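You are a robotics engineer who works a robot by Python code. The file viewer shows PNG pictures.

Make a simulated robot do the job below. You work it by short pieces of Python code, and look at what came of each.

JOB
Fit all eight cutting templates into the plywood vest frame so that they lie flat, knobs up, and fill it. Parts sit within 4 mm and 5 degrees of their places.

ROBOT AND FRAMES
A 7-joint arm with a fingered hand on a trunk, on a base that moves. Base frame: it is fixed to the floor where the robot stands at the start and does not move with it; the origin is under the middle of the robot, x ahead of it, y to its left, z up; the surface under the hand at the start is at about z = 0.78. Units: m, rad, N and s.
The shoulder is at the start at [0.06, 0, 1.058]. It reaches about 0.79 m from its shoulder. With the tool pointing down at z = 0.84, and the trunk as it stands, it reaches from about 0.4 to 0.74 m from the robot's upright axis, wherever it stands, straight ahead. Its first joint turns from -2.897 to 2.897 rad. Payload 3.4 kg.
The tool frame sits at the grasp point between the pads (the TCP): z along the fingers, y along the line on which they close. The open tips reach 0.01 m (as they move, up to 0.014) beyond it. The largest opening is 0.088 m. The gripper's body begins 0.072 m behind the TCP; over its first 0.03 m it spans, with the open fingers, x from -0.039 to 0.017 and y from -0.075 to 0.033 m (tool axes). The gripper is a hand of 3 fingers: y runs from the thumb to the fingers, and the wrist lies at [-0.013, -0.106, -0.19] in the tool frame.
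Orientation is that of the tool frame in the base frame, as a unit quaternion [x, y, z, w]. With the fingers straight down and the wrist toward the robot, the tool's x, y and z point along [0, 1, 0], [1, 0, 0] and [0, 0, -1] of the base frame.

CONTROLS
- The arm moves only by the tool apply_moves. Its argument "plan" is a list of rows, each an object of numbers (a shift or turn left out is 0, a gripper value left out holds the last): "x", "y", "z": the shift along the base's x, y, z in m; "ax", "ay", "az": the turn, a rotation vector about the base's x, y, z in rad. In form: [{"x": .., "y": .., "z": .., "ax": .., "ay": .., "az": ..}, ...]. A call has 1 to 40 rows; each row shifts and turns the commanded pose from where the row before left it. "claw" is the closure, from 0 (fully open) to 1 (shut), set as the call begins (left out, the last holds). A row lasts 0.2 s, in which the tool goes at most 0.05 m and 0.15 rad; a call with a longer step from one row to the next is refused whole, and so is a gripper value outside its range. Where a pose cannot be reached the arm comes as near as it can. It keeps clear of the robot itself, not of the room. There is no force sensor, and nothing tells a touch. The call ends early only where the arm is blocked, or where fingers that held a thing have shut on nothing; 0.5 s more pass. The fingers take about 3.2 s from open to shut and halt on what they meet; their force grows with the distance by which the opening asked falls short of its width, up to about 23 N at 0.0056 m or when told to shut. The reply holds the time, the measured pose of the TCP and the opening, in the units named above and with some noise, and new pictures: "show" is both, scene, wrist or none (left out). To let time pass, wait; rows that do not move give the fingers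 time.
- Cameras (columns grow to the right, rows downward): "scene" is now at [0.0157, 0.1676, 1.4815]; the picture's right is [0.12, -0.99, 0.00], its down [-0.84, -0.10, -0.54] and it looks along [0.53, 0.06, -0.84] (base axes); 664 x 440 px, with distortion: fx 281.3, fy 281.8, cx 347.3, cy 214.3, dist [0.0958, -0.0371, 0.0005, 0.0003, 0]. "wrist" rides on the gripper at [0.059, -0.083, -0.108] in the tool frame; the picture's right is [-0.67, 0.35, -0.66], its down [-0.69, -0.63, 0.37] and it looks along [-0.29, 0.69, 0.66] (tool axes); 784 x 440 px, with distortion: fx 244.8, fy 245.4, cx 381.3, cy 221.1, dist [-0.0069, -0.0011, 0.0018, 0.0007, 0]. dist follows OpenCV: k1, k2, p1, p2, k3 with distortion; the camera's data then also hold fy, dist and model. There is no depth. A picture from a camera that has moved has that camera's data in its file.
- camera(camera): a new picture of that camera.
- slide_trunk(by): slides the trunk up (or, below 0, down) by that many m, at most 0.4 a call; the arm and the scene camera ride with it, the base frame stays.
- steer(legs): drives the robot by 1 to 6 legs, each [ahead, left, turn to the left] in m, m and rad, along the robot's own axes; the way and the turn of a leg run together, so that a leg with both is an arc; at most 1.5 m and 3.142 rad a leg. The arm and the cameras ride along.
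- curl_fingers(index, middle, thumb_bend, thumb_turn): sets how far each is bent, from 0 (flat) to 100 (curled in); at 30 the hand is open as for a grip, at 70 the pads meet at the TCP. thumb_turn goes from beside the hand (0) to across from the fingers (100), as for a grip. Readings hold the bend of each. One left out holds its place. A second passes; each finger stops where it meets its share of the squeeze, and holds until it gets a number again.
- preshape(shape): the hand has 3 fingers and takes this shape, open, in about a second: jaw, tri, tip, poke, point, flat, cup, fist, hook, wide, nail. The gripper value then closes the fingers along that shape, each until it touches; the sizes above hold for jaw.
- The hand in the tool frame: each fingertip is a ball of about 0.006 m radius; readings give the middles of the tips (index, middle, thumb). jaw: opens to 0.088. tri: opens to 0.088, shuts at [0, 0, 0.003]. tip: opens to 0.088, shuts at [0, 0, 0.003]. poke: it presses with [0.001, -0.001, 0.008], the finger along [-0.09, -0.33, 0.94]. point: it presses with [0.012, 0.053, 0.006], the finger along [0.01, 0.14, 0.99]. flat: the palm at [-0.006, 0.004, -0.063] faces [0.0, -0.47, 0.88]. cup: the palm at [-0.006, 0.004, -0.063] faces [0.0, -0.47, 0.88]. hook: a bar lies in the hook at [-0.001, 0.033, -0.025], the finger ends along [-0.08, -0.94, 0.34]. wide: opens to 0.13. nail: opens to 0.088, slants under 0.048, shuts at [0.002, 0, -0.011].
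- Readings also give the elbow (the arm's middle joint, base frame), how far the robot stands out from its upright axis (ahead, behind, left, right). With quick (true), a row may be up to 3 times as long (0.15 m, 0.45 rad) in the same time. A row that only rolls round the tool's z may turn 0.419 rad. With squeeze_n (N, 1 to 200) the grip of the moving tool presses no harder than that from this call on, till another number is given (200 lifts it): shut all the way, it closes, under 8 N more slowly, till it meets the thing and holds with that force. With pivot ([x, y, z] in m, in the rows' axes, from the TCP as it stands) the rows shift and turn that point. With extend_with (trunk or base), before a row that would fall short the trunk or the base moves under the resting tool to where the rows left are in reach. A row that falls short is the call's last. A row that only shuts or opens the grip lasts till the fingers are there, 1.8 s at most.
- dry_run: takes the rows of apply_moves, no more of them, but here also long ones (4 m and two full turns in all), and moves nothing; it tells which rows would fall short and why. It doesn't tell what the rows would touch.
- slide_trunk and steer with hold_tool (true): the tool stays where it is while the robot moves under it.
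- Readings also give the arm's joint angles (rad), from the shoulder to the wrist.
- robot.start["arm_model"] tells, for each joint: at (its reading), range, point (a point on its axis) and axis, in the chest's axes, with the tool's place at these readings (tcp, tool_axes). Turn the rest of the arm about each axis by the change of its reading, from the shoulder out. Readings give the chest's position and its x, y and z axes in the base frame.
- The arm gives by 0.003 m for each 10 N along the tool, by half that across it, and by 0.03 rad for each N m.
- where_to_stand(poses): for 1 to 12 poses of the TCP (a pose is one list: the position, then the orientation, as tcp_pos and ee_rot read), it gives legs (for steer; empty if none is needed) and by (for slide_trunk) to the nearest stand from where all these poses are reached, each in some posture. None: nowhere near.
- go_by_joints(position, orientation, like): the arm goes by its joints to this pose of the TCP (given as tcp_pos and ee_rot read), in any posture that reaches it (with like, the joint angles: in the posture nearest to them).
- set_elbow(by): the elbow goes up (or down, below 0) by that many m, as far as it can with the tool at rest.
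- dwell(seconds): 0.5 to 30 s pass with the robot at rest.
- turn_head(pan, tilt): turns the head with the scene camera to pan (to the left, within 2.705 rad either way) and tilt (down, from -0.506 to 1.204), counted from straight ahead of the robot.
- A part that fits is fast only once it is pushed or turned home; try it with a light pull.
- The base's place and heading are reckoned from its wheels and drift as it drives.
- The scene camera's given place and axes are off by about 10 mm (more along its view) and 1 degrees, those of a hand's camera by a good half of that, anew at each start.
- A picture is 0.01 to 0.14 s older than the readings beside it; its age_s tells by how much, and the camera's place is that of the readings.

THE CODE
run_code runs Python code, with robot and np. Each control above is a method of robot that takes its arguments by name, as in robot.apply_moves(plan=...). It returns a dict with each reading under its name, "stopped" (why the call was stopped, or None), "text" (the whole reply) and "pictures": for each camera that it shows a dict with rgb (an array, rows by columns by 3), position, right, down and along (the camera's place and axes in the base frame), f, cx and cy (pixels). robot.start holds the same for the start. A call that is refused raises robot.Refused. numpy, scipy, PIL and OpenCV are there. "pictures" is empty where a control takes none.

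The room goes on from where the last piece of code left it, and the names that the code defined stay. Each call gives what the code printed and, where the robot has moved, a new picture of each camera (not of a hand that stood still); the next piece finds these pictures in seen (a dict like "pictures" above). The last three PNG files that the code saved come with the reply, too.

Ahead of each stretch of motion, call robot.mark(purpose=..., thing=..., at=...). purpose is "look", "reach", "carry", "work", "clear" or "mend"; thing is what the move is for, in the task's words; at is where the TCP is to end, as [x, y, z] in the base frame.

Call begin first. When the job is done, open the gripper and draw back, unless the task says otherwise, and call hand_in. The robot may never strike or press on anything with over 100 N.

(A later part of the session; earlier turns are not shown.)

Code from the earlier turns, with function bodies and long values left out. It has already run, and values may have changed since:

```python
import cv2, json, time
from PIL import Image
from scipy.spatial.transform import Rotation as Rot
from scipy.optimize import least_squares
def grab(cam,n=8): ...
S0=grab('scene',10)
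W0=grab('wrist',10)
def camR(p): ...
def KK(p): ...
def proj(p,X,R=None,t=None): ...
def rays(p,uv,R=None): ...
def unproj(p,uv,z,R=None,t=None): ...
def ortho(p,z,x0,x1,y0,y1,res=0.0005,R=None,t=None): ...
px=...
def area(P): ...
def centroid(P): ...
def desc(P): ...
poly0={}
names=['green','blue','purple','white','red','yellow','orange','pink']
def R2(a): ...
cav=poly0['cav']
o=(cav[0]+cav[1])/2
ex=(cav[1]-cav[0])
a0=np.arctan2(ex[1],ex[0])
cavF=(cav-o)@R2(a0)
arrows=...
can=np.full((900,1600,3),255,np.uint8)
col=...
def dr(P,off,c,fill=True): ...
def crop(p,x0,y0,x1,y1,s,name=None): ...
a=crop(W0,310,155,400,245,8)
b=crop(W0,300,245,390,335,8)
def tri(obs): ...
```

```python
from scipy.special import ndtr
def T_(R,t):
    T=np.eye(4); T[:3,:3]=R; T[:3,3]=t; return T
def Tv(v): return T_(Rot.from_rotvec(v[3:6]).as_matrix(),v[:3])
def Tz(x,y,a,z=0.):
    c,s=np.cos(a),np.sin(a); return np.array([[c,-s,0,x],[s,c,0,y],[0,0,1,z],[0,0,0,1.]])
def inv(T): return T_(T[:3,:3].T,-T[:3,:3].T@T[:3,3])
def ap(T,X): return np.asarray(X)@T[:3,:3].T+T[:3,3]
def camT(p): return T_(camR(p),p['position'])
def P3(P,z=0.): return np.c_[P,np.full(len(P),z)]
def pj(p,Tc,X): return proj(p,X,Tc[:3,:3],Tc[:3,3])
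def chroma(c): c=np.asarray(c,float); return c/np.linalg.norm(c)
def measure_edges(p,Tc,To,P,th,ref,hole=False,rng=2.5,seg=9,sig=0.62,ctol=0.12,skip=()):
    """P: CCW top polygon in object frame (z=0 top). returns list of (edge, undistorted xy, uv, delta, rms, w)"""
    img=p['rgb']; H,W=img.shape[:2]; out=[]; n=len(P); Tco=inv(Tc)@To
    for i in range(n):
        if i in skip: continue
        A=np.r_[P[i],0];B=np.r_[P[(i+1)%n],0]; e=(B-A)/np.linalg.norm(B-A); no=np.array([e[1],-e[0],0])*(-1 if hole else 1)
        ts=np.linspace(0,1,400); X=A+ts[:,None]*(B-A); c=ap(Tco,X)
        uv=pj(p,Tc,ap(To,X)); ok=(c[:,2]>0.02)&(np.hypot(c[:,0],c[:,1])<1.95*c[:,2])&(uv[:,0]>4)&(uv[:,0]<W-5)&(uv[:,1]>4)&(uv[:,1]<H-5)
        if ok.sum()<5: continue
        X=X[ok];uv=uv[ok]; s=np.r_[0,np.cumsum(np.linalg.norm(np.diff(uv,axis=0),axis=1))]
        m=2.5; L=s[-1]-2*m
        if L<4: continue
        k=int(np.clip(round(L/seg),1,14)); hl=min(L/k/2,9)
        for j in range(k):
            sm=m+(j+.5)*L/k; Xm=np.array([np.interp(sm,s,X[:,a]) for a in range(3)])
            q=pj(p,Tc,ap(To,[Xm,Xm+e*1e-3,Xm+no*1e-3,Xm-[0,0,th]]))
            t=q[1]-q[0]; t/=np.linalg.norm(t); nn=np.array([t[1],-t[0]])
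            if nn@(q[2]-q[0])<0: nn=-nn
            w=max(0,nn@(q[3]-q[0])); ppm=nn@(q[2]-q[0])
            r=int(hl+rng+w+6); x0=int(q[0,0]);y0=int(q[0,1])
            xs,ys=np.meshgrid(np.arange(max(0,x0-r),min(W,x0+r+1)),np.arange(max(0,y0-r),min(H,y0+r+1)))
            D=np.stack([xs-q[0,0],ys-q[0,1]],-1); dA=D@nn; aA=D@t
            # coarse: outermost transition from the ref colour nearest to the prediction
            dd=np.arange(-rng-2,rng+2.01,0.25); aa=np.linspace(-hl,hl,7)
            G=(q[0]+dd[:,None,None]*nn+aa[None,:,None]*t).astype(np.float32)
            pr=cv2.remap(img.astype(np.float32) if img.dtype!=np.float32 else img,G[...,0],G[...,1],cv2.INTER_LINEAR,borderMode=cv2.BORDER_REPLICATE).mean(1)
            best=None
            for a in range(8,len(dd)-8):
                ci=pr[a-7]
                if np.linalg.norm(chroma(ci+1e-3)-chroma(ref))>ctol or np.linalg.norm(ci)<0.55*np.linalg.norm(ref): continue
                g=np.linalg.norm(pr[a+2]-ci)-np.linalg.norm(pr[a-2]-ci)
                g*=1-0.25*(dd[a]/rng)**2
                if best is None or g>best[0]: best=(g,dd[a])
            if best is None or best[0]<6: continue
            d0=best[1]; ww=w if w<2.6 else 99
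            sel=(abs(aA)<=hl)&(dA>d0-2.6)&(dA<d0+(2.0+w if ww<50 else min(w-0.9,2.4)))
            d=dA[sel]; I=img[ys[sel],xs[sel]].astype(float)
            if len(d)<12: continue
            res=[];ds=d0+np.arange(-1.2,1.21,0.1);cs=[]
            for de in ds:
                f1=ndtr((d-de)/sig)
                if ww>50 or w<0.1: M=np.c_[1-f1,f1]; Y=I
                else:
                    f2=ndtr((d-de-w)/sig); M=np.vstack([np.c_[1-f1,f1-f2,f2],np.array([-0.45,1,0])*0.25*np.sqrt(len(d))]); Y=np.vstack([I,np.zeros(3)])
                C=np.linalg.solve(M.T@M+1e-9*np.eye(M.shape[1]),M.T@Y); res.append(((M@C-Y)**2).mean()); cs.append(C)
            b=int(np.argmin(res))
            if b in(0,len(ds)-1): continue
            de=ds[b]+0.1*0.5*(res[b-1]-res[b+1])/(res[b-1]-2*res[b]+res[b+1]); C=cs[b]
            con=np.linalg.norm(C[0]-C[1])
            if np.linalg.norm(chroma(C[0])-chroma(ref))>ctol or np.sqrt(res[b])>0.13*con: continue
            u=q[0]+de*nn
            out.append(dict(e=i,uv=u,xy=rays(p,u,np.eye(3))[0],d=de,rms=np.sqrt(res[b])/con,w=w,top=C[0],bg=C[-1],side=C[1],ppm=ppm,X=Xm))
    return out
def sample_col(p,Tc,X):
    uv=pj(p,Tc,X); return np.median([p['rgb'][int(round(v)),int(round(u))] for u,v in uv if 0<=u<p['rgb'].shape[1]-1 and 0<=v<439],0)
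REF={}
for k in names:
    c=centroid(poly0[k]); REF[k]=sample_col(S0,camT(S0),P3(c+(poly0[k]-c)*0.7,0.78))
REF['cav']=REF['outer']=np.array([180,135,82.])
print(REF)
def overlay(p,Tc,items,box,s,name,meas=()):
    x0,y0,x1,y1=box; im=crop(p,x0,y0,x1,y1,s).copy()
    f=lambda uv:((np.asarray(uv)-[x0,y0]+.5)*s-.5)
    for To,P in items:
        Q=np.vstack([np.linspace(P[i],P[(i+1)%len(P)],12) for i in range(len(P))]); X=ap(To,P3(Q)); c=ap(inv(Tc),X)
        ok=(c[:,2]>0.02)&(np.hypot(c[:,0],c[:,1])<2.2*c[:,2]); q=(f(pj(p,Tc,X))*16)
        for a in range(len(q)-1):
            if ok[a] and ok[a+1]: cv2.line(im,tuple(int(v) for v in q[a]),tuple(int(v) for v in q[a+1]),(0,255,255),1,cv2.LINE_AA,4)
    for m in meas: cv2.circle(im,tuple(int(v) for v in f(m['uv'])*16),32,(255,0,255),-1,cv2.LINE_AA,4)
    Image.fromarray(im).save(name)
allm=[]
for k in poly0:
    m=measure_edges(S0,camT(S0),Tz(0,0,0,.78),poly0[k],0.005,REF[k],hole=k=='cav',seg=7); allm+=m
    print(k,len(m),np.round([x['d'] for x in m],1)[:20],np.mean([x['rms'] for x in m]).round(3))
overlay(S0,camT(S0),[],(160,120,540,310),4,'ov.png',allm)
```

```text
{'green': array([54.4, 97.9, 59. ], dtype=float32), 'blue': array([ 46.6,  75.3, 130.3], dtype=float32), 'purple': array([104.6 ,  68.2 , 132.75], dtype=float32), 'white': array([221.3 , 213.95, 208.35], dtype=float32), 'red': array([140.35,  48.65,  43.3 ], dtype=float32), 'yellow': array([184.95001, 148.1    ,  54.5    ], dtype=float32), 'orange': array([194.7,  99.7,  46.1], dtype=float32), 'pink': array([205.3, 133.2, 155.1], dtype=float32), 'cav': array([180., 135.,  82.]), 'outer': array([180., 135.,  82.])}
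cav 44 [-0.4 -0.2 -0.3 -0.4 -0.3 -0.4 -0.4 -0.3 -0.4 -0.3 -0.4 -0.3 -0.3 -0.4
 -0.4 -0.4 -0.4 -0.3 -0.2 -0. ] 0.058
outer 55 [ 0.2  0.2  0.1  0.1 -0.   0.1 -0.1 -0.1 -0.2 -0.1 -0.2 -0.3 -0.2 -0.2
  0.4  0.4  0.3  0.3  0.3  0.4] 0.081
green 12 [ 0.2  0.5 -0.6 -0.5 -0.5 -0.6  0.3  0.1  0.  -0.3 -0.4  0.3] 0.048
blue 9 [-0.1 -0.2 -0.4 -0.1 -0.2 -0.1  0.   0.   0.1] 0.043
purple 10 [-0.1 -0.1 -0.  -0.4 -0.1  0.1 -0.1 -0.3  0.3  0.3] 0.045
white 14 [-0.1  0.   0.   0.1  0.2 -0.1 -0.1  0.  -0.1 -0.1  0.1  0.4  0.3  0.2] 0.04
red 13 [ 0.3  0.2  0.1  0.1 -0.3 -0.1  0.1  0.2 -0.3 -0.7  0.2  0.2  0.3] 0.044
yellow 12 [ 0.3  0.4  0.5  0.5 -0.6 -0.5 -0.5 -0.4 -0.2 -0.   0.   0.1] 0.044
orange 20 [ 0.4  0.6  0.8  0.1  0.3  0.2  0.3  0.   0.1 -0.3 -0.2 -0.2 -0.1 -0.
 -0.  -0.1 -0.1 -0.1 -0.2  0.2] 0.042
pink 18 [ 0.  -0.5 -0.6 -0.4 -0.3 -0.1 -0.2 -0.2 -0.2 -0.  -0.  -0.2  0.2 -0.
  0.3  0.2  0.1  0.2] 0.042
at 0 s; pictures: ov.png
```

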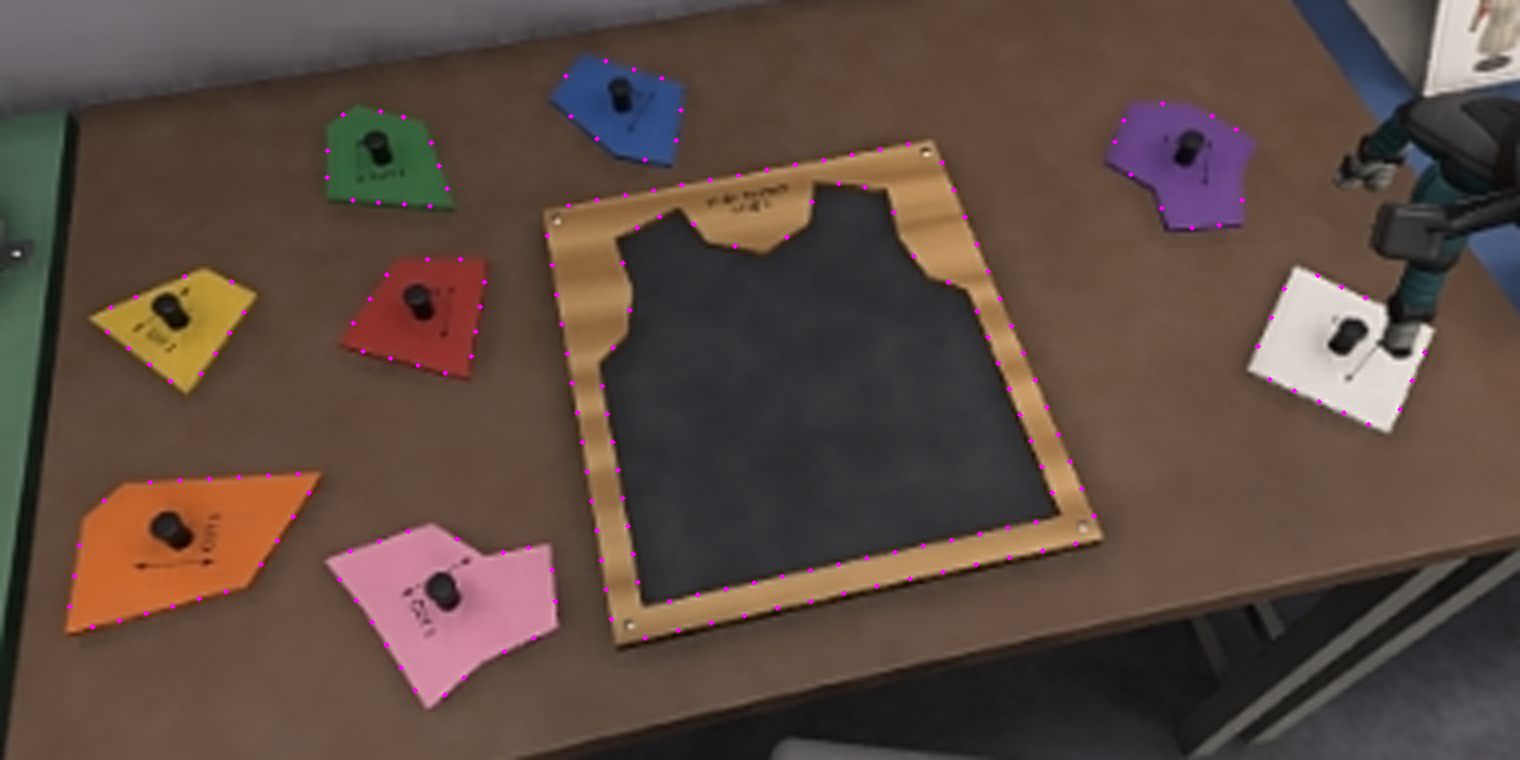

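```python
def offset(P,g):
    e=np.roll(P,-1,0)-P; e=e/np.linalg.norm(e,axis=1)[:,None]; n=np.c_[e[:,1],-e[:,0]]; m=np.roll(n,1,0)
    return P+g*(n+m)/(1+(n*m).sum(1))[:,None]
def shapes(s):
    s=np.asarray(s)*1e-3
    w,h2,u3,v3,u4,v4,u5,v5,u6,v6,u7,v7,v8, ow,ob,ot, bL,bR,sR,sL, Au,Av,Bu,Cu,Du,Dv,Eu,Ev,Fu,g,g2=s
    c=np.array([(-w,0),(w,0),(w,h2),(u3,v3),(u4,v4),(u5,v5),(u6,v6),(u7,v7),(0,v8),(-u7,v7),(-u6,v6),(-u5,v5),(-u4,v4),(-u3,v3),(-w,h2)])
    A=np.array([Au,Av]);D=np.array([Du,Dv]);E=np.array([Eu,Ev])
    on=lambda a,b,u:a+(b-a)*(u-a[0])/(b[0]-a[0])
    B=on(A,c[3],Bu);C=on(A,c[3],Cu);F=on(D,E,Fu); bL=(bL,0);bR=(bR,0);sR=(w,sR);sL=(-w,sL)
    t={'green':[c[14],sL,D,A,c[13]],'blue':[sR,E,F,bR,c[1]],'purple':[c[8],c[9],c[10],c[11],c[12],c[13],A,B],'white':[C,A,D,E],
       'red':[D,sL,c[0],bL],'yellow':[bL,bR,F,D],'orange':[c[3],C,E,sR,c[2]],'pink':[B,c[3],c[4],c[5],c[6],c[7],c[8]]}
    o={k:offset(np.array(v,float),-g) for k,v in t.items()}
    o['cav']=offset(c,g2); o['outer']=np.array([(-ow,ob),(ow,ob),(ow,ot),(-ow,ot)])
    return o
s_init=np.array([143,195,120,215,108,258,113,309,57,329,43,289,268, 164,-22,350, -75,41,62,111, -66,183,-14,40,-43,85,62,100,13,0.5,0.5])
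SH=shapes(s_init)
def fit2(P,Q):
    a=P-P.mean(0);b=Q-Q.mean(0); th=np.arctan2((a[:,0]*b[:,1]-a[:,1]*b[:,0]).sum(),(a*b).sum()); t=Q.mean(0)-R2(th)@P.mean(0)
    return np.r_[t,th],np.sqrt(((P@R2(th).T+t-Q)**2).sum(1).mean())
for k in poly0: 
    f,e=fit2(SH[k],poly0[k]); print(k,np.degrees(f[2]).round(1),round(e*1000,1))
for r in range(4):
    def rs(s):
        sh=shapes(s); o=[]
        for k in poly0:
            Q=np.roll(poly0[k],r,0) if k=='white' else poly0[k]
            f,e=fit2(sh[k],Q); o.append((sh[k]@R2(f[2]).T+f[:2]-Q).ravel()*1000)
        return np.concatenate(o)
    so=least_squares(rs,s_init); print(r,so.cost,so.x.round(1))
    if r==0: s1=so.x
```

```text
cav -70.2 1.4
outer -70.4 1.8
green -73.4 2.9
blue 74.8 1.1
purple 81.4 1.9
white 52.9 5.1
red 95.6 2.0
yellow -119.4 3.0
orange 10.4 1.8
pink -142.3 3.4
0 78.25796654182109 [ 1.4610e+02  1.9930e+02  1.2020e+02  2.2110e+02  1.1040e+02  2.6210e+02
  1.1470e+02  3.1480e+02  5.6300e+01  3.3640e+02  4.0600e+01  2.9390e+02
  2.7490e+02  1.6450e+02 -2.7274e+03 -2.3548e+03 -7.4600e+01  4.2200e+01
  6.4500e+01  1.1440e+02 -6.3500e+01  1.9070e+02 -1.2400e+01  3.8300e+01
 -4.4400e+01  8.4300e+01  6.1500e+01  1.0010e+02  1.0600e+01  1.8000e+00
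 -2.4000e+00]
1 87.43038213688234 [ 1.4690e+02  1.9900e+02  1.2110e+02  2.2090e+02  1.1080e+02  2.6170e+02
  1.1480e+02  3.1450e+02  5.6000e+01  3.3600e+02  4.0400e+01  2.9340e+02
  2.7420e+02  1.6450e+02  3.6379e+03  4.0105e+03 -7.5200e+01  4.2100e+01
  6.4500e+01  1.1410e+02 -6.5300e+01  1.8860e+02 -1.2600e+01  4.4100e+01
 -4.5800e+01  8.4600e+01  6.2100e+01  1.0250e+02  1.0400e+01  1.9000e+00
 -2.7000e+00]
2 82.47629556537032 [ 1.4590e+02  1.9910e+02  1.2030e+02  2.2080e+02  1.1040e+02  2.6200e+02
  1.1460e+02  3.1470e+02  5.6400e+01  3.3620e+02  4.0600e+01  2.9380e+02
  2.7480e+02  1.6450e+02 -7.6605e+03 -7.2879e+03 -7.4400e+01  4.2300e+01
  6.4600e+01  1.1420e+02 -6.4200e+01  1.9120e+02 -1.2600e+01  3.9200e+01
 -4.3500e+01  8.3400e+01  6.0600e+01  1.0150e+02  1.0600e+01  1.8000e+00
 -2.4000e+00]
3 83.76822197632987 [ 147.2  199.6  121.   221.1  110.9  262.   115.   314.9   56.   336.5
   40.4  293.8  274.7  164.5 1410.  1782.6  -75.7   42.1   64.9  114.4
  -64.3  189.2  -12.4   42.   -46.9   83.9   63.3  103.6   10.3    2.
   -2.9]
at 0 s; pictures: none, as the robot has not moved
```

```python
def line_res(p,Tco,P,ms):
    if not len(ms): return np.zeros(0)
    if isinstance(ms,list): ms=pack(ms)
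    c=ap(Tco,P3(P)); N=np.cross(c,np.roll(c,-1,0)); N/=np.hypot(N[:,0],N[:,1])[:,None]
    return (N[ms['e']]*ms['xy']).sum(1)*p['f']
def pack(ms): return dict(e=np.array([m['e'] for m in ms],int),xy=np.array([m['xy'] for m in ms]).reshape(-1,3),w=np.array([m['w'] for m in ms]),uv=np.array([m['uv'] for m in ms]).reshape(-1,2))
def frame_shape(s):
    w,h2,u3,v3,u4,v4,u5,v5,u6,v6,u7,v7,v8,ow,ob,ot=np.asarray(s)*1e-3
    c=np.array([(-w,0),(w,0),(w,h2),(u3,v3),(u4,v4),(u5,v5),(u6,v6),(u7,v7),(0,v8),(-u7,v7),(-u6,v6),(-u5,v5),(-u4,v4),(-u3,v3),(-w,h2)])
    return {'cav':c,'outer':np.array([(-ow,ob),(ow,ob),(ow,ot),(-ow,ot)])}
f0,_=fit2(SH['cav'],poly0['cav']); print(f0)
TW0=Tz(*f0,0.78)
pw={k:ap(inv(TW0),P3(poly0[k],0.78))[:,:2] for k in names}
# wrist camera: first guess from hand-picked corners
wp=[(SH['outer'][2],(281.3,116.5)),(SH['outer'][1],(159.5,319)),(SH['cav'][1],(148.5,292)),(SH['cav'][5],(243.5,110)),(SH['cav'][9],(125,43.5)),(SH['cav'][2],(232,165.5)),(pw['purple'][2],(354.5,226.5)),(pw['purple'][0],(332.3,174.5)),(pw['white'][0],(312.5,276)),(pw['white'][3],(358,251)),(pw['blue'][2],(158,18.5))]
X=P3(np.array([a for a,b in wp]));U=np.array([b for a,b in wp])
so=least_squares(lambda v:(pj(W0,inv(TW0)@camT(W0)@Tv(v),X)-U).ravel(),np.zeros(6)); print(so.fun.round(1),so.x)
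x=np.r_[s_init[:16],np.concatenate([pw[k].ravel()*1000 for k in names]),np.zeros(6),so.x*1000,0,0,0,0]
def unp(x):
    sh=frame_shape(x[:16]); i=16
    for k in names: n=len(pw[k])*2; sh[k]=x[i:i+n].reshape(-1,2)*1e-3; i+=n
    TW=TW0@Tz(*(x[i+12:i+16]*1e-3))
    return sh,[inv(TW)@camT(S0)@Tv(x[i:i+6]*1e-3),inv(TW)@camT(W0)@Tv(x[i+6:i+12]*1e-3)],x[i:],TW
REFW={k:v*np.array([1.02,1.06,1.12]) for k,v in REF.items()}
x00=x.copy()
for it in range(3):
    sh,Tc,_,_=unp(x); M=[]
    for ci,(p,ref) in enumerate([(S0,REF),(W0,REFW)]):
        for k in sh:
            m=measure_edges(p,Tc[ci],np.eye(4),sh[k],0.005,ref[k],hole=k=='cav',seg=5 if ci==0 else 7,ctol=0.15,rng=2.5 if it==0 else 1.5)
            if m: M.append((ci,p,k,pack(m),m))
    def rs(x):
        sh,Tc,c,_=unp(x)
        return np.concatenate([line_res(p,inv(Tc[ci]),sh[k],m)/0.15 for ci,p,k,m,_ in M]+[c[:3]/8,c[3:6]/12,c[6:9]/4,c[9:12]/7,[c[15]/8],(x-x00)[:-16]/3])
    so=least_squares(rs,x,loss='soft_l1'); x=so.x; print(so.cost,len(so.fun),x[-16:].round(1))
sh,Tc,c,TW=unp(x); print(x[:16].round(1)); print(TW)
for k in sh: print(k,round(area(sh[k])*1e4,1),desc(sh[k]))
print(sum(area(sh[k]) for k in names)*1e4)
overlay(W0,Tc[1],[],(0,0,400,340),3,'ov.png',[a for ci,p,k,m,ml in M if ci==1 for a in ml])
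```

```text
[ 0.32479569  0.13099661 -1.22578452]
[  1.2   1.7  -1.    2.   -0.4   1.6   3.6   1.7   2.   -0.1   2.8   0.1
 -19.9 -16.2   2.6   1.9   3.8   2.3   4.7   2.2  -0.5  -0.6] [ 0.00350987  0.021291    0.02262344  0.04837941  0.01596464 -0.00080809]
99.80399882694562 524 [-15.5   0.4  -5.   -2.3  -4.2  12.5   0.2   1.4   2.8  11.2   6.4  -1.
 -23.1  -2.1 -12.9   4.6]
120.46558549837407 545 [-15.7   1.9  -4.1  -1.4  -3.   13.2   0.6   1.    2.5   7.5   6.4  -2.
 -22.6  -2.6 -14.3   3.6]
120.3013712154276 542 [-15.7   1.8  -4.3  -1.3  -3.2  13.2   0.6   1.    2.5   7.9   6.5  -1.9
 -22.7  -2.5 -14.2   3.6]
[144.2 195.9 118.2 217.3 108.  257.9 113.  309.5  56.8 330.8  41.5 289.3
 268.5 165.1 -20.7 351.9]
[[ 0.32480504  0.94578099  0.          0.31480997]
 [-0.94578099  0.32480504  0.          0.15152941]
 [ 0.          0.          1.          0.78362522]
 [ 0.          0.          0.          1.        ]]
cav 813.7 <0:90> 288.4 <1:90> 195.9 <2:129> 33.6 <3:217> 41.9 <4:200> 51.8 <5:105> 60.1 <6:89> 44.3 <7:223> 46.4 <8:233> 46.4 <9:223> 44.3 <10:89> 60.1 <11:105> 51.8 <12:200> 41.9 <13:217> 33.6 <14:129> 195.9
outer 1230.2 <0:90> 330.1 <1:90> 372.6 <2:90> 330.1 <3:90> 372.6
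green 87.8 <0:130> 78.4 <1:106> 103.2 <2:63> 101.7 <3:130> 60.1 <4:112> 35.0
blue 100.5 <0:114> 90.5 <1:145> 53.8 <2:82> 92.2 <3:109> 105.0 <4:90> 59.9
purple 110.8 <0:106> 44.8 <1:223> 43.4 <2:91> 57.5 <3:104> 53.1 <4:203> 40.4 <5:101> 64.0 <6:141> 48.0 <7:111> 72.7
white 105.0 <0:92> 97.0 <1:91> 102.6 <2:93> 101.9 <3:85> 108.9
red 83.8 <0:86> 103.7 <1:74> 110.5 <2:90> 70.4 <3:110> 86.7
yellow 68.6 <0:70> 112.1 <1:70> 92.8 <2:103> 51.1 <3:117> 86.4
orange 116.5 <0:135> 81.0 <1:84> 108.0 <2:127> 88.2 <3:66> 131.8 <4:127> 31.7
pink 105.2 <0:72> 129.3 <1:83> 39.1 <2:200> 52.5 <3:105> 58.3 <4:91> 42.8 <5:222> 45.6 <6:127> 68.7
778.1953348602692
at 0 s; pictures: ov.png
```

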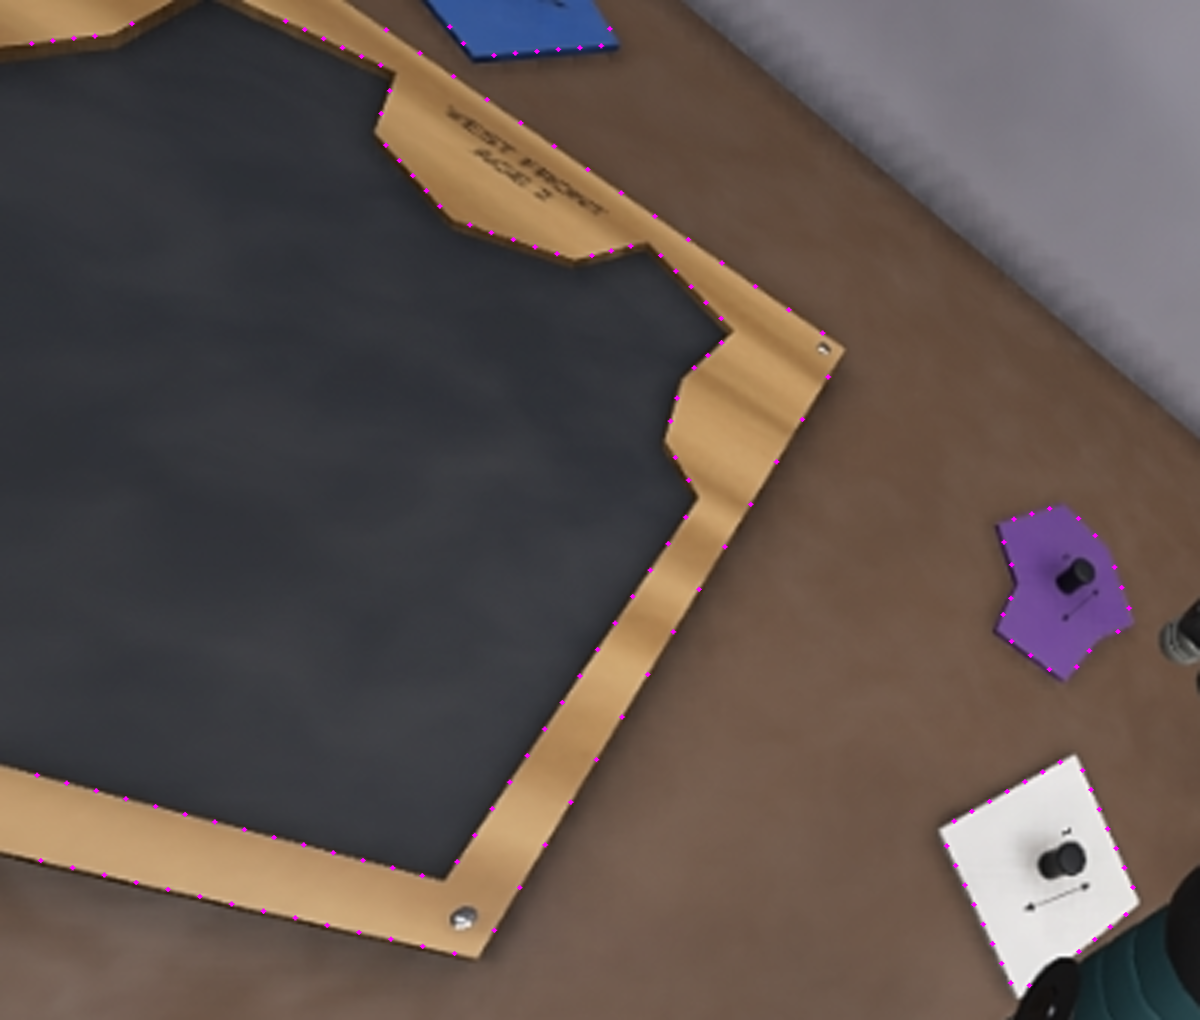

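```python
def xf(P,f): return P@R2(f[2]).T+f[:2]
def pairs(L):
    out=[]; ks=[k for k in L if k in names]
    for a in ks:
        P=L[a]
        for i in range(len(P)):
            A,B=P[i],P[(i+1)%len(P)]; l=np.linalg.norm(B-A); e=(B-A)/l; n=np.array([e[1],-e[0]])
            for b in ks[ks.index(a)+1:]+['cav']:
                Q=L[b]
                for j in range(len(Q)):
                    C,D=Q[j],Q[(j+1)%len(Q)]; f=(D-C)/np.linalg.norm(D-C)
                    if (e@f)*(1 if b=='cav' else -1)<0.985: continue
                    t0,t1=sorted([(C-A)@e,(D-A)@e]); t0=max(t0,0);t1=min(t1,l)
                    if t1-t0<0.015: continue
                    m=A+e*(t0+t1)/2
                    if abs((m-C)@np.array([f[1],-f[0]]))>0.01: continue
                    out.append((a,i,b,j,t0/l,t1/l))
    return out
def gaps(L,prs):
    o=[]
    for a,i,b,j,t0,t1 in prs:
        P=L[a];Q=L[b];A,B=P[i],P[(i+1)%len(P)];C,D=Q[j],Q[(j+1)%len(Q)]; f=(D-C)/np.linalg.norm(D-C); n=np.array([f[1],-f[0]])*(-1 if b=='cav' else 1)
        o.append([(A+t*(B-A)-C)@n for t in (t0,t1)])
    return np.array(o)*1000
def draw_layout(L,name):
    can=np.full((1100,1000,3),255,np.uint8)
    for k,P in L.items():
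        q=((np.c_[P[:,0],-P[:,1]]*3000+(500,1050))*16).astype(np.int32)
        if k in col: cv2.fillPoly(can,[q],col[k],cv2.LINE_AA,4)
        else: cv2.polylines(can,[q],True,(0,0,0),1,cv2.LINE_AA,4)
    Image.fromarray(can).save(name)
for r in (3,2,1,0):
    L0={k:xf(sh[k],fit2(np.roll(sh[k],r,0) if k=='white' else sh[k],SH[k])[0]) for k in names}; L0['cav']=sh['cav']
    prs=pairs(L0)
    def mk(y): 
        L={k:xf(L0[k],y[3*i:3*i+3]) for i,k in enumerate(names)}; L['cav']=L0['cav']; return L
    isf=np.array([p[2]=='cav' for p in prs])
    so=least_squares(lambda y:(gaps(mk(y),prs)-np.where(isf,y[-1],y[-2])[:,None]).ravel(),np.zeros(26))
    print(r,so.cost,so.x[-2:])
LAY=mk(so.x)
for p,g in zip(prs,gaps(LAY,prs)): print(p[:4],g.round(1))
for k in names: print(k,(LAY[k]*1000).round(1).tolist())
draw_layout(LAY,'lay.png')
```

```text
3 67.80049583851472 [2.43748232 1.24890136]
2 30.774287292925276 [2.34513664 1.04845436]
1 72.77238658646235 [2.30836543 1.315063  ]
0 17.913903596329988 [2.3011207  1.06788398]
('green', 0, 'cav', 14) [0.3 0.6]
('green', 1, 'red', 0) [2.5 3.2]
('green', 2, 'white', 1) [2.6 3. ]
('green', 3, 'purple', 5) [2.4 1.3]
('green', 4, 'cav', 13) [2.1 2.3]
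('blue', 0, 'orange', 2) [2.7 1.5]
('blue', 1, 'white', 2) [1.2 3.4]
('blue', 2, 'yellow', 1) [1.9 0.4]
('blue', 3, 'cav', 0) [1.2 1.3]
('blue', 4, 'cav', 1) [ 0.3 -0.1]
('purple', 0, 'cav', 8) [0.4 0.9]
('purple', 1, 'cav', 9) [0.7 1.4]
('purple', 2, 'cav', 10) [1.5 0.9]
('purple', 3, 'cav', 11) [1.3 1.6]
('purple', 4, 'cav', 12) [2.1 0.2]
('purple', 6, 'white', 0) [2.6 2.1]
('purple', 7, 'pink', 6) [2.6 2.9]
('white', 0, 'pink', 0) [1.3 4.3]
('white', 2, 'yellow', 2) [2.3 3.4]
('white', 3, 'orange', 1) [2.6 2.9]
('red', 1, 'cav', 14) [0.  0.1]
('red', 2, 'cav', 0) [1.8 2.2]
('red', 3, 'yellow', 3) [0.7 1.5]
('yellow', 0, 'cav', 0) [0.8 0.9]
('orange', 0, 'pink', 0) [2.7 1.8]
('orange', 3, 'cav', 1) [1.3 1.6]
('orange', 4, 'cav', 2) [0.5 1.6]
('pink', 1, 'cav', 3) [0.7 1.2]
('pink', 2, 'cav', 4) [0.8 1.3]
('pink', 3, 'cav', 5) [1.3 2.1]
('pink', 4, 'cav', 6) [0.9 0.6]
('pink', 5, 'cav', 7) [0.9 1.1]
green [[-143.9, 193.2], [-143.6, 114.8], [-44.2, 87.1], [-64.3, 186.8], [-117.0, 215.6]]
blue [[144.3, 61.3], [62.0, 98.7], [9.2, 88.5], [38.9, 1.2], [143.9, 1.3]]
purple [[-1.6, 268.9], [-41.9, 288.5], [-57.7, 328.9], [-111.6, 309.0], [-106.3, 256.2], [-118.0, 217.5], [-61.2, 187.9], [-14.1, 197.2]]
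white [[34.0, 205.3], [-60.9, 185.2], [-41.1, 84.5], [59.6, 99.4]]
red [[-44.4, 83.8], [-144.2, 112.3], [-144.1, 1.8], [-73.7, 2.2]]
yellow [[-73.5, 0.8], [38.6, 0.9], [7.2, 88.2], [-43.5, 81.8]]
orange [[117.4, 215.8], [37.0, 205.3], [62.2, 100.2], [142.9, 64.9], [142.6, 196.6]]
pink [[-10.8, 200.2], [117.2, 218.5], [107.1, 256.3], [111.7, 308.6], [57.0, 328.6], [41.8, 288.5], [1.1, 267.9]]
at 0 s; pictures: lay.png
```

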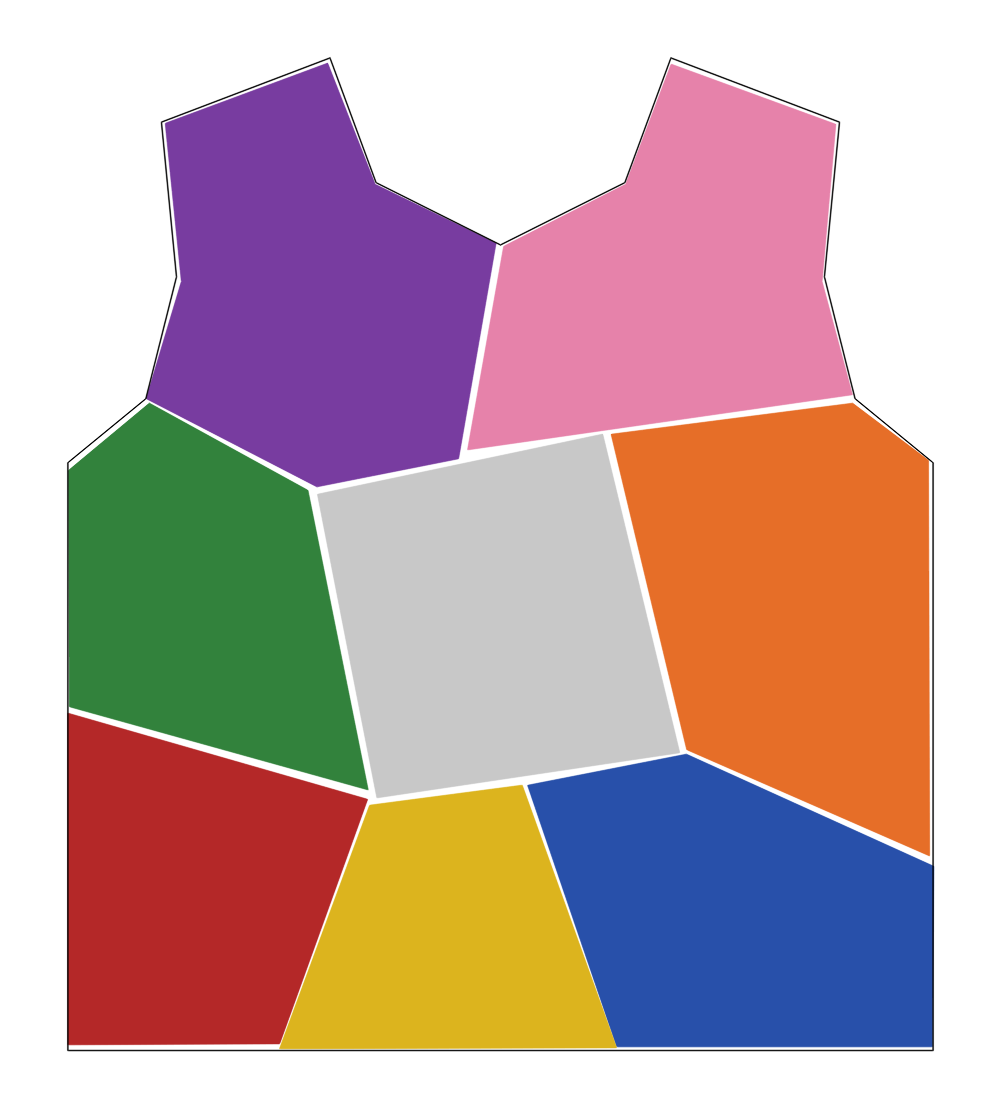

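```python
TcS=TW@Tc[0]; TcW=TW@Tc[1]
def up(p,T,uv,z): return unproj(p,uv,z,T[:3,:3],T[:3,3])
a=crop(S0,320,270,540,440,4); b=crop(W0,0,340,200,440,4)
im=np.zeros((680,1680,3),np.uint8); im[:,:880]=a; im[:400,880:]=b; Image.fromarray(im).save('z1.png')
print('table edge (vest frame)',up(S0,Tc[0],[(157,342),(574,246),(180,147),(469,100)],-0.005).round(3))
print('table edge wrist',up(W0,Tc[1],[(0,360),(398,405)],-0.005).round(3))
for z in (0.7,0.75,0.8,0.85): print(z,up(S0,TcS,[(354,304),(505,323)],z).round(3).tolist(),up(W0,TcW,[(65,368),(150,409),(159,430),(0,382),(100,439)],z).round(3).tolist())
PICK={};PLACE={}
for k in names:
    f,_=fit2(sh[k],LAY[k]); PICK[k]=centroid(sh[k]); PLACE[k]=centroid(LAY[k]); print(k,PICK[k].round(3),PLACE[k].round(3),np.degrees(f[2]).round(1))
ROT={k:fit2(sh[k],LAY[k])[0][2] for k in names}
print(inv(TW)[:3,3])
```

```text
table edge (vest frame) [[-0.526 -0.074 -0.005]
 [ 0.525 -0.074 -0.005]
 [-0.529  0.551 -0.005]
 [ 0.532  0.555 -0.005]]
table edge wrist [[ 0.084 -0.072 -0.005]
 [ 0.528 -0.07  -0.005]]
0.7 [[0.217, 0.194, 0.7], [0.215, -0.195, 0.7]] [[0.281, 0.02, 0.7], [0.284, -0.074, 0.7], [0.272, -0.098, 0.7], [0.253, 0.049, 0.7], [0.248, -0.055, 0.7]]
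0.75 [[0.204, 0.193, 0.75], [0.202, -0.171, 0.75]] [[0.285, 0.015, 0.75], [0.287, -0.069, 0.75], [0.277, -0.089, 0.75], [0.26, 0.04, 0.75], [0.256, -0.052, 0.75]]
0.8 [[0.191, 0.192, 0.8], [0.189, -0.147, 0.8]] [[0.289, 0.01, 0.8], [0.291, -0.063, 0.8], [0.282, -0.081, 0.8], [0.267, 0.032, 0.8], [0.263, -0.048, 0.8]]
0.85 [[0.177, 0.192, 0.85], [0.176, -0.123, 0.85]] [[0.292, 0.005, 0.85], [0.294, -0.057, 0.85], [0.286, -0.073, 0.85], [0.274, 0.024, 0.85], [0.271, -0.045, 0.85]]
green [-0.286  0.435] [-0.099  0.15 ] 2.6
blue [-0.08  0.45] [0.079 0.046] -144.5
purple [0.357 0.28 ] [-0.062  0.252] -151.1
white [0.388 0.085] [-0.002  0.143] -122.6
red [-0.265  0.27 ] [-0.103  0.053] -166.2
yellow [-0.442  0.301] [-0.017  0.038] 50.1
orange [-0.434  0.118] [0.098 0.149] -79.9
pink [-0.266  0.035] [0.058 0.256] 71.5
[ 0.04106177 -0.3469588  -0.78362522]
at 0 s; pictures: z1.png
```

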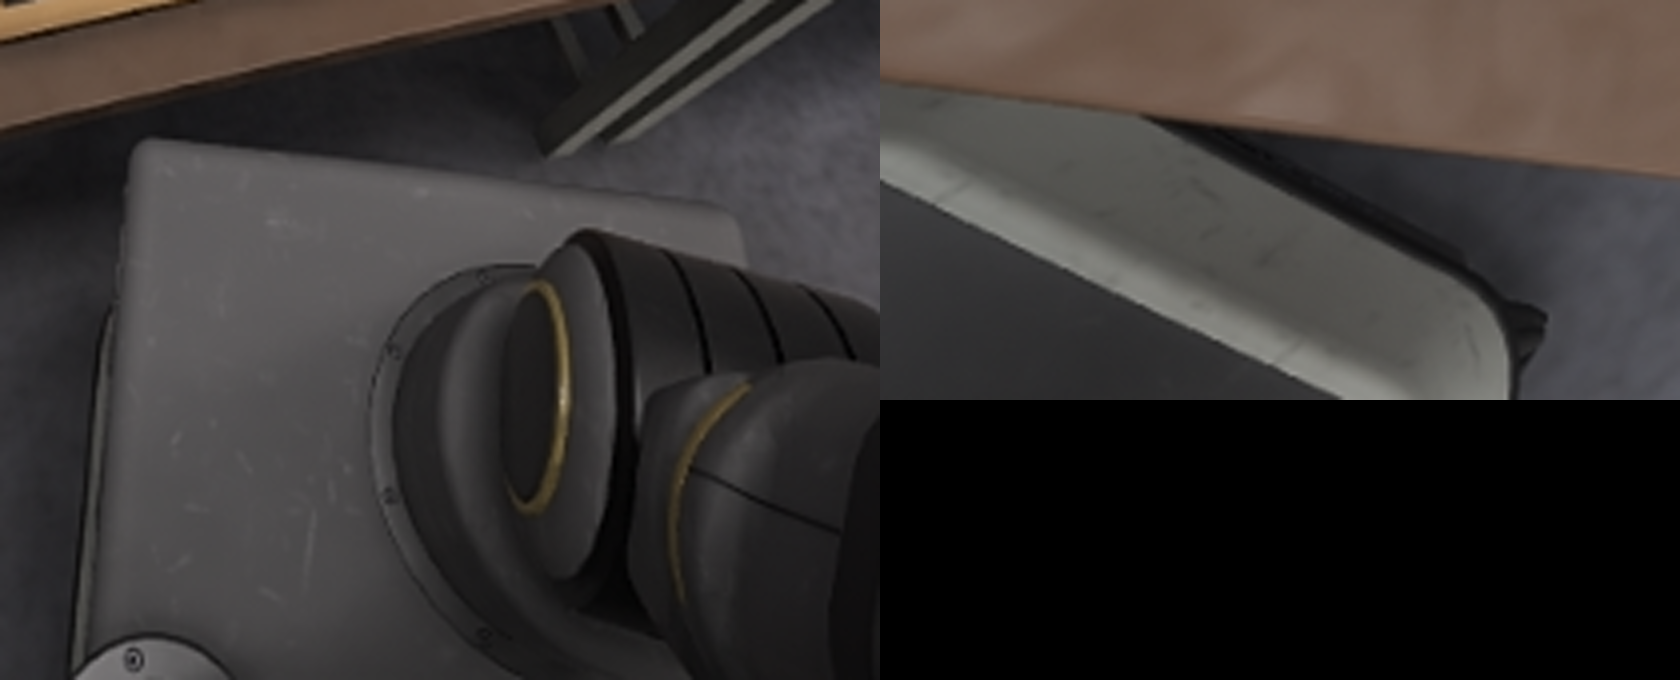

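```python
fl=np.array([(368,425),(378,350),(410,300),(470,270),(520,263),(380,510),(420,600),(480,670)])/4+[320,270]
for z in (0.66,0.7,0.74,0.78):
    Q=up(S0,TcS,fl,z)[:,:2]; so=least_squares(lambda c:np.linalg.norm(Q-c[:2],axis=1)-c[2],[0.06,0,0.1]); print(z,so.x.round(3))
print('feet',up(S0,Tc[0],[(245,361),(265,357),(459,308),(478,277),(254,335)],-0.784).round(3))
AM=robot.start['arm_model']; qat=np.array(AM['at']); JP=np.array(AM['point']); JA=np.array(AM['axis']); JA/=np.linalg.norm(JA,axis=1)[:,None]; JR=np.array(AM['range'])
Ttool0=T_(np.array(AM['tool_axes']).T,AM['tcp'])
def rod(a,t):
    K=np.array([[0,-a[2],a[1]],[a[2],0,-a[0]],[-a[1],a[0],0]]); return np.eye(3)+np.sin(t)*K+(1-np.cos(t))*K@K
def fk(q,jac=False):
    T=np.eye(4);ax=[];pt=[]
    for i in range(7):
        ax.append(T[:3,:3]@JA[i]); pt.append(ap(T,JP[i]))
        R=rod(JA[i],q[i]-qat[i]); T=T@T_(R,JP[i]-R@JP[i])
    T=T@Ttool0
    if not jac: return T
    ax=np.array(ax);pt=np.array(pt); return T,np.vstack([np.cross(ax,T[:3,3]-pt).T,ax.T]),pt
RD=np.array([[0,1,0],[1,0,0],[0,0,-1.]])
def toolT(x,y,z,yaw,tilt=0.): return T_(rod([0,0,1],yaw)@rod([0,1,0],-tilt)@RD,[x,y,z])
WR=np.array([-0.013,-0.106,-0.19])
for q4 in (0.035,0.2,0.4,0.6,0.8,1.0,2.0,2.3,2.56):
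    q=qat.copy();q[3]=q4;_,_,pt=fk(q,True);print(q4,np.linalg.norm(pt[5]-pt[1]).round(3),end='; ')
print()
def wd(stand,P,yaw,dz=0.0):
    # x=v, y=-u ; yaw from table normal
    T=toolT(P[1]-stand[1]-0.06,-(P[0]-stand[0]),0.80,yaw); w=ap(T,WR)-[0,0,1.058+dz]; return np.linalg.norm(w)
for v0 in(-0.297,-0.277):
  for u0 in (-0.2,-0.15,-0.1,-0.05,0.04,0.1,0.15,0.2):
    s=''
    for k in names:
        best=[]
        for rot in (ROT[k],ROT[k]-np.sign(ROT[k])*2*np.pi):
            if abs(rot)>3.9: continue
            for y in np.radians(np.arange(-180,180,5)):
                a=wd((u0,v0),PICK[k],y);b=wd((u0,v0),PLACE[k],y+rot)
                if min(a,b)>0.27: best.append((max(a,b),np.degrees(y),np.degrees(rot)))
        b=min(best); s+=f'{k[:3]} {b[0]:.3f} {b[1]:4.0f} {b[2]:4.0f}|'
    print(u0,v0,s)
```

```text
0.66 [ 0.064 -0.075  0.112]
0.7 [ 0.061 -0.063  0.107]
0.74 [ 0.059 -0.05   0.101]
0.78 [ 0.056 -0.038  0.096]
feet [[-0.569 -0.03  -0.784]
 [-0.48  -0.036 -0.784]
 [ 0.491 -0.033 -0.784]
 [ 0.659  0.094 -0.784]
 [-0.526  0.071 -0.784]]
0.035 0.572; 0.2 0.575; 0.4 0.573; 0.6 0.566; 0.8 0.553; 1.0 0.534; 2.0 0.369; 2.3 0.299; 2.56 0.234; 
-0.2 -0.297 gre 0.574    0    3|blu 0.594  -15 -145|pur 0.657  -55 -151|whi 0.568  -70 -123|red 0.410    0 -166|yel 0.488   15   50|ora 0.387   35  -80|pin 0.455 -105   72|
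-0.15 -0.297 gre 0.582    5    3|blu 0.588  -15 -145|pur 0.622  -50 -151|whi 0.525  -65 -123|red 0.419    5 -166|yel 0.510   20   50|ora 0.359   40  -80|pin 0.434 -100   72|
-0.1 -0.297 gre 0.594   10    3|blu 0.584  -10 -145|pur 0.593  -65 -151|whi 0.490  -45 -123|red 0.432   10 -166|yel 0.535   25   50|ora 0.387   35  -80|pin 0.417  -95   72|
-0.05 -0.297 gre 0.609   10    3|blu 0.585   -5 -145|pur 0.578  -80 -151|whi 0.468  -25 -123|red 0.449   15 -166|yel 0.563   30   50|ora 0.422   40  -80|pin 0.406  -80   72|
0.04 -0.297 gre 0.643   20    3|blu 0.595    5 -145|pur 0.556  -90 -151|whi 0.443   10 -123|red 0.490   25 -166|yel 0.620   35   50|ora 0.490   45  -80|pin 0.422  -45   72|
0.1 -0.297 gre 0.671   25    3|blu 0.607   10 -145|pur 0.549 -100 -151|whi 0.432   30 -123|red 0.523   30 -166|yel 0.661   40   50|ora 0.539   50  -80|pin 0.439  -25   72|
0.15 -0.297 gre 0.697   25    3|blu 0.621   10 -145|pur 0.546 -105 -151|whi 0.424 -135 -123|red 0.553   30 -166|yel 0.697   40   50|ora 0.581   50  -80|pin 0.459  -10   72|
0.2 -0.297 gre 0.725   30    3|blu 0.639   15 -145|pur 0.548 -110 -151|whi 0.423   70 -123|red 0.585   35 -166|yel 0.734   45   50|ora 0.623   55  -80|pin 0.487    0   72|
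-0.2 -0.277 gre 0.555    0    3|blu 0.575  -15 -145|pur 0.644  -55 -151|whi 0.558  -70 -123|red 0.391    0 -166|yel 0.470   20   50|ora 0.372   35  -80|pin 0.438 -105   72|
-0.15 -0.277 gre 0.563    5    3|blu 0.568  -15 -145|pur 0.608  -55 -151|whi 0.515  -70 -123|red 0.400    5 -166|yel 0.493   20   50|ora 0.342   40  -80|pin 0.416 -100   72|
-0.1 -0.277 gre 0.575   10    3|blu 0.565  -10 -145|pur 0.577  -60 -151|whi 0.476  -50 -123|red 0.413   10 -166|yel 0.519   25   50|ora 0.373   40  -80|pin 0.398  -95   72|
-0.05 -0.277 gre 0.590   15    3|blu 0.565   -5 -145|pur 0.559  -75 -151|whi 0.454  -30 -123|red 0.431   15 -166|yel 0.547   30   50|ora 0.409   40  -80|pin 0.390  -75   72|
0.04 -0.277 gre 0.626   20    3|blu 0.575    5 -145|pur 0.536  -90 -151|whi 0.428    5 -123|red 0.473   25 -166|yel 0.605   35   50|ora 0.479   50  -80|pin 0.405  -40   72|
0.1 -0.277 gre 0.654   25    3|blu 0.588   10 -145|pur 0.530 -100 -151|whi 0.417 -130 -123|red 0.507   30 -166|yel 0.647   40   50|ora 0.528   50  -80|pin 0.426  -20   72|
0.15 -0.277 gre 0.681   25    3|blu 0.603   10 -145|pur 0.527 -105 -151|whi 0.405 -135 -123|red 0.538   35 -166|yel 0.683   40   50|ora 0.570   55  -80|pin 0.448   -5   72|
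0.2 -0.277 gre 0.709   30    3|blu 0.620   15 -145|pur 0.529 -110 -151|whi 0.404 -145 -123|red 0.571   35 -166|yel 0.722   45   50|ora 0.614   55  -80|pin 0.472    5   72|
at 0 s; pictures: none, as the robot has not moved
```

```python
sc=np.array([(486,276),(394,350),(389,495),(485,636)])/4+[320,270]-0.375
for z in (0.7,0.78,0.82,0.86,0.9):
    Q=up(S0,TcS,sc,z)[:,:2]
    so=least_squares(lambda c:(c[:2]+c[2]*np.c_[np.cos(c[3]+np.arange(4)*c[4]),np.sin(c[3]+np.arange(4)*c[4])]-Q).ravel(),[0.06,0,0.1,0.3,0.78]); print(z,so.x.round(3),np.abs(so.fun).max().round(4), up(S0,TcS,[(351,314),(341,420),(380,306),(480,318),(505.5,330)],z)[:,:2].round(3).tolist())
g=np.clip((S0['rgb'][280:440,310:664]/255)**0.6*330,0,255).astype(np.uint8)
Image.fromarray(cv2.resize(g,None,fx=4.5,fy=4.5,interpolation=cv2.INTER_CUBIC)).save('z1.png')
print(pj(S0,TcS,[[0.06,0,z] for z in (0.7,0.8,0.85,0.905,1.058)]))
def pose7(T): return list(T[:3,3])+list(Rot.from_matrix(T[:3,:3]).as_quat())
hd=np.arctan2(TW[1,1],TW[0,1]); print(np.degrees(hd))
def tb(P,yaw,z=0.80,tilt=0): 
    X=ap(TW,[P[0],P[1],0]); return toolT(X[0],X[1],z,hd+np.radians(yaw),np.radians(tilt))
print(robot.where_to_stand(poses=[pose7(tb(PICK['blue'],-10)),pose7(tb(PICK['green'],5)),pose7(tb(PICK['yellow'],25))])['text'])
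```

```text
0.7 [ 0.066 -0.058  0.095  0.281  0.801] 0.0008 [[0.19, 0.199], [-0.03, 0.2], [0.219, 0.123], [0.22, -0.135], [0.198, -0.193]]
0.78 [ 0.06  -0.033  0.086  0.281  0.801] 0.0007 [[0.172, 0.198], [-0.026, 0.198], [0.198, 0.129], [0.198, -0.103], [0.179, -0.154]]
0.82 [ 0.057 -0.021  0.081  0.281  0.801] 0.0007 [[0.163, 0.197], [-0.024, 0.197], [0.187, 0.132], [0.188, -0.086], [0.169, -0.135]]
0.86 [ 0.054 -0.009  0.076  0.281  0.801] 0.0006 [[0.154, 0.196], [-0.022, 0.196], [0.177, 0.135], [0.177, -0.07], [0.16, -0.116]]
0.9 [0.051 0.003 0.071 0.281 0.801] 0.0006 [[0.144, 0.195], [-0.02, 0.195], [0.166, 0.139], [0.166, -0.054], [0.15, -0.097]]
[[430.73754146 383.1163913 ]
 [442.26899159 381.09232365]
 [449.38247991 379.85996496]
 [458.60974487 378.27864744]
 [496.64594676 371.93185666]]
18.953763867446558
legs: [[0.225, 0.15, 0.0]]
by: 0.0
at 0 s; pictures: scene, wrist, z1.png
```

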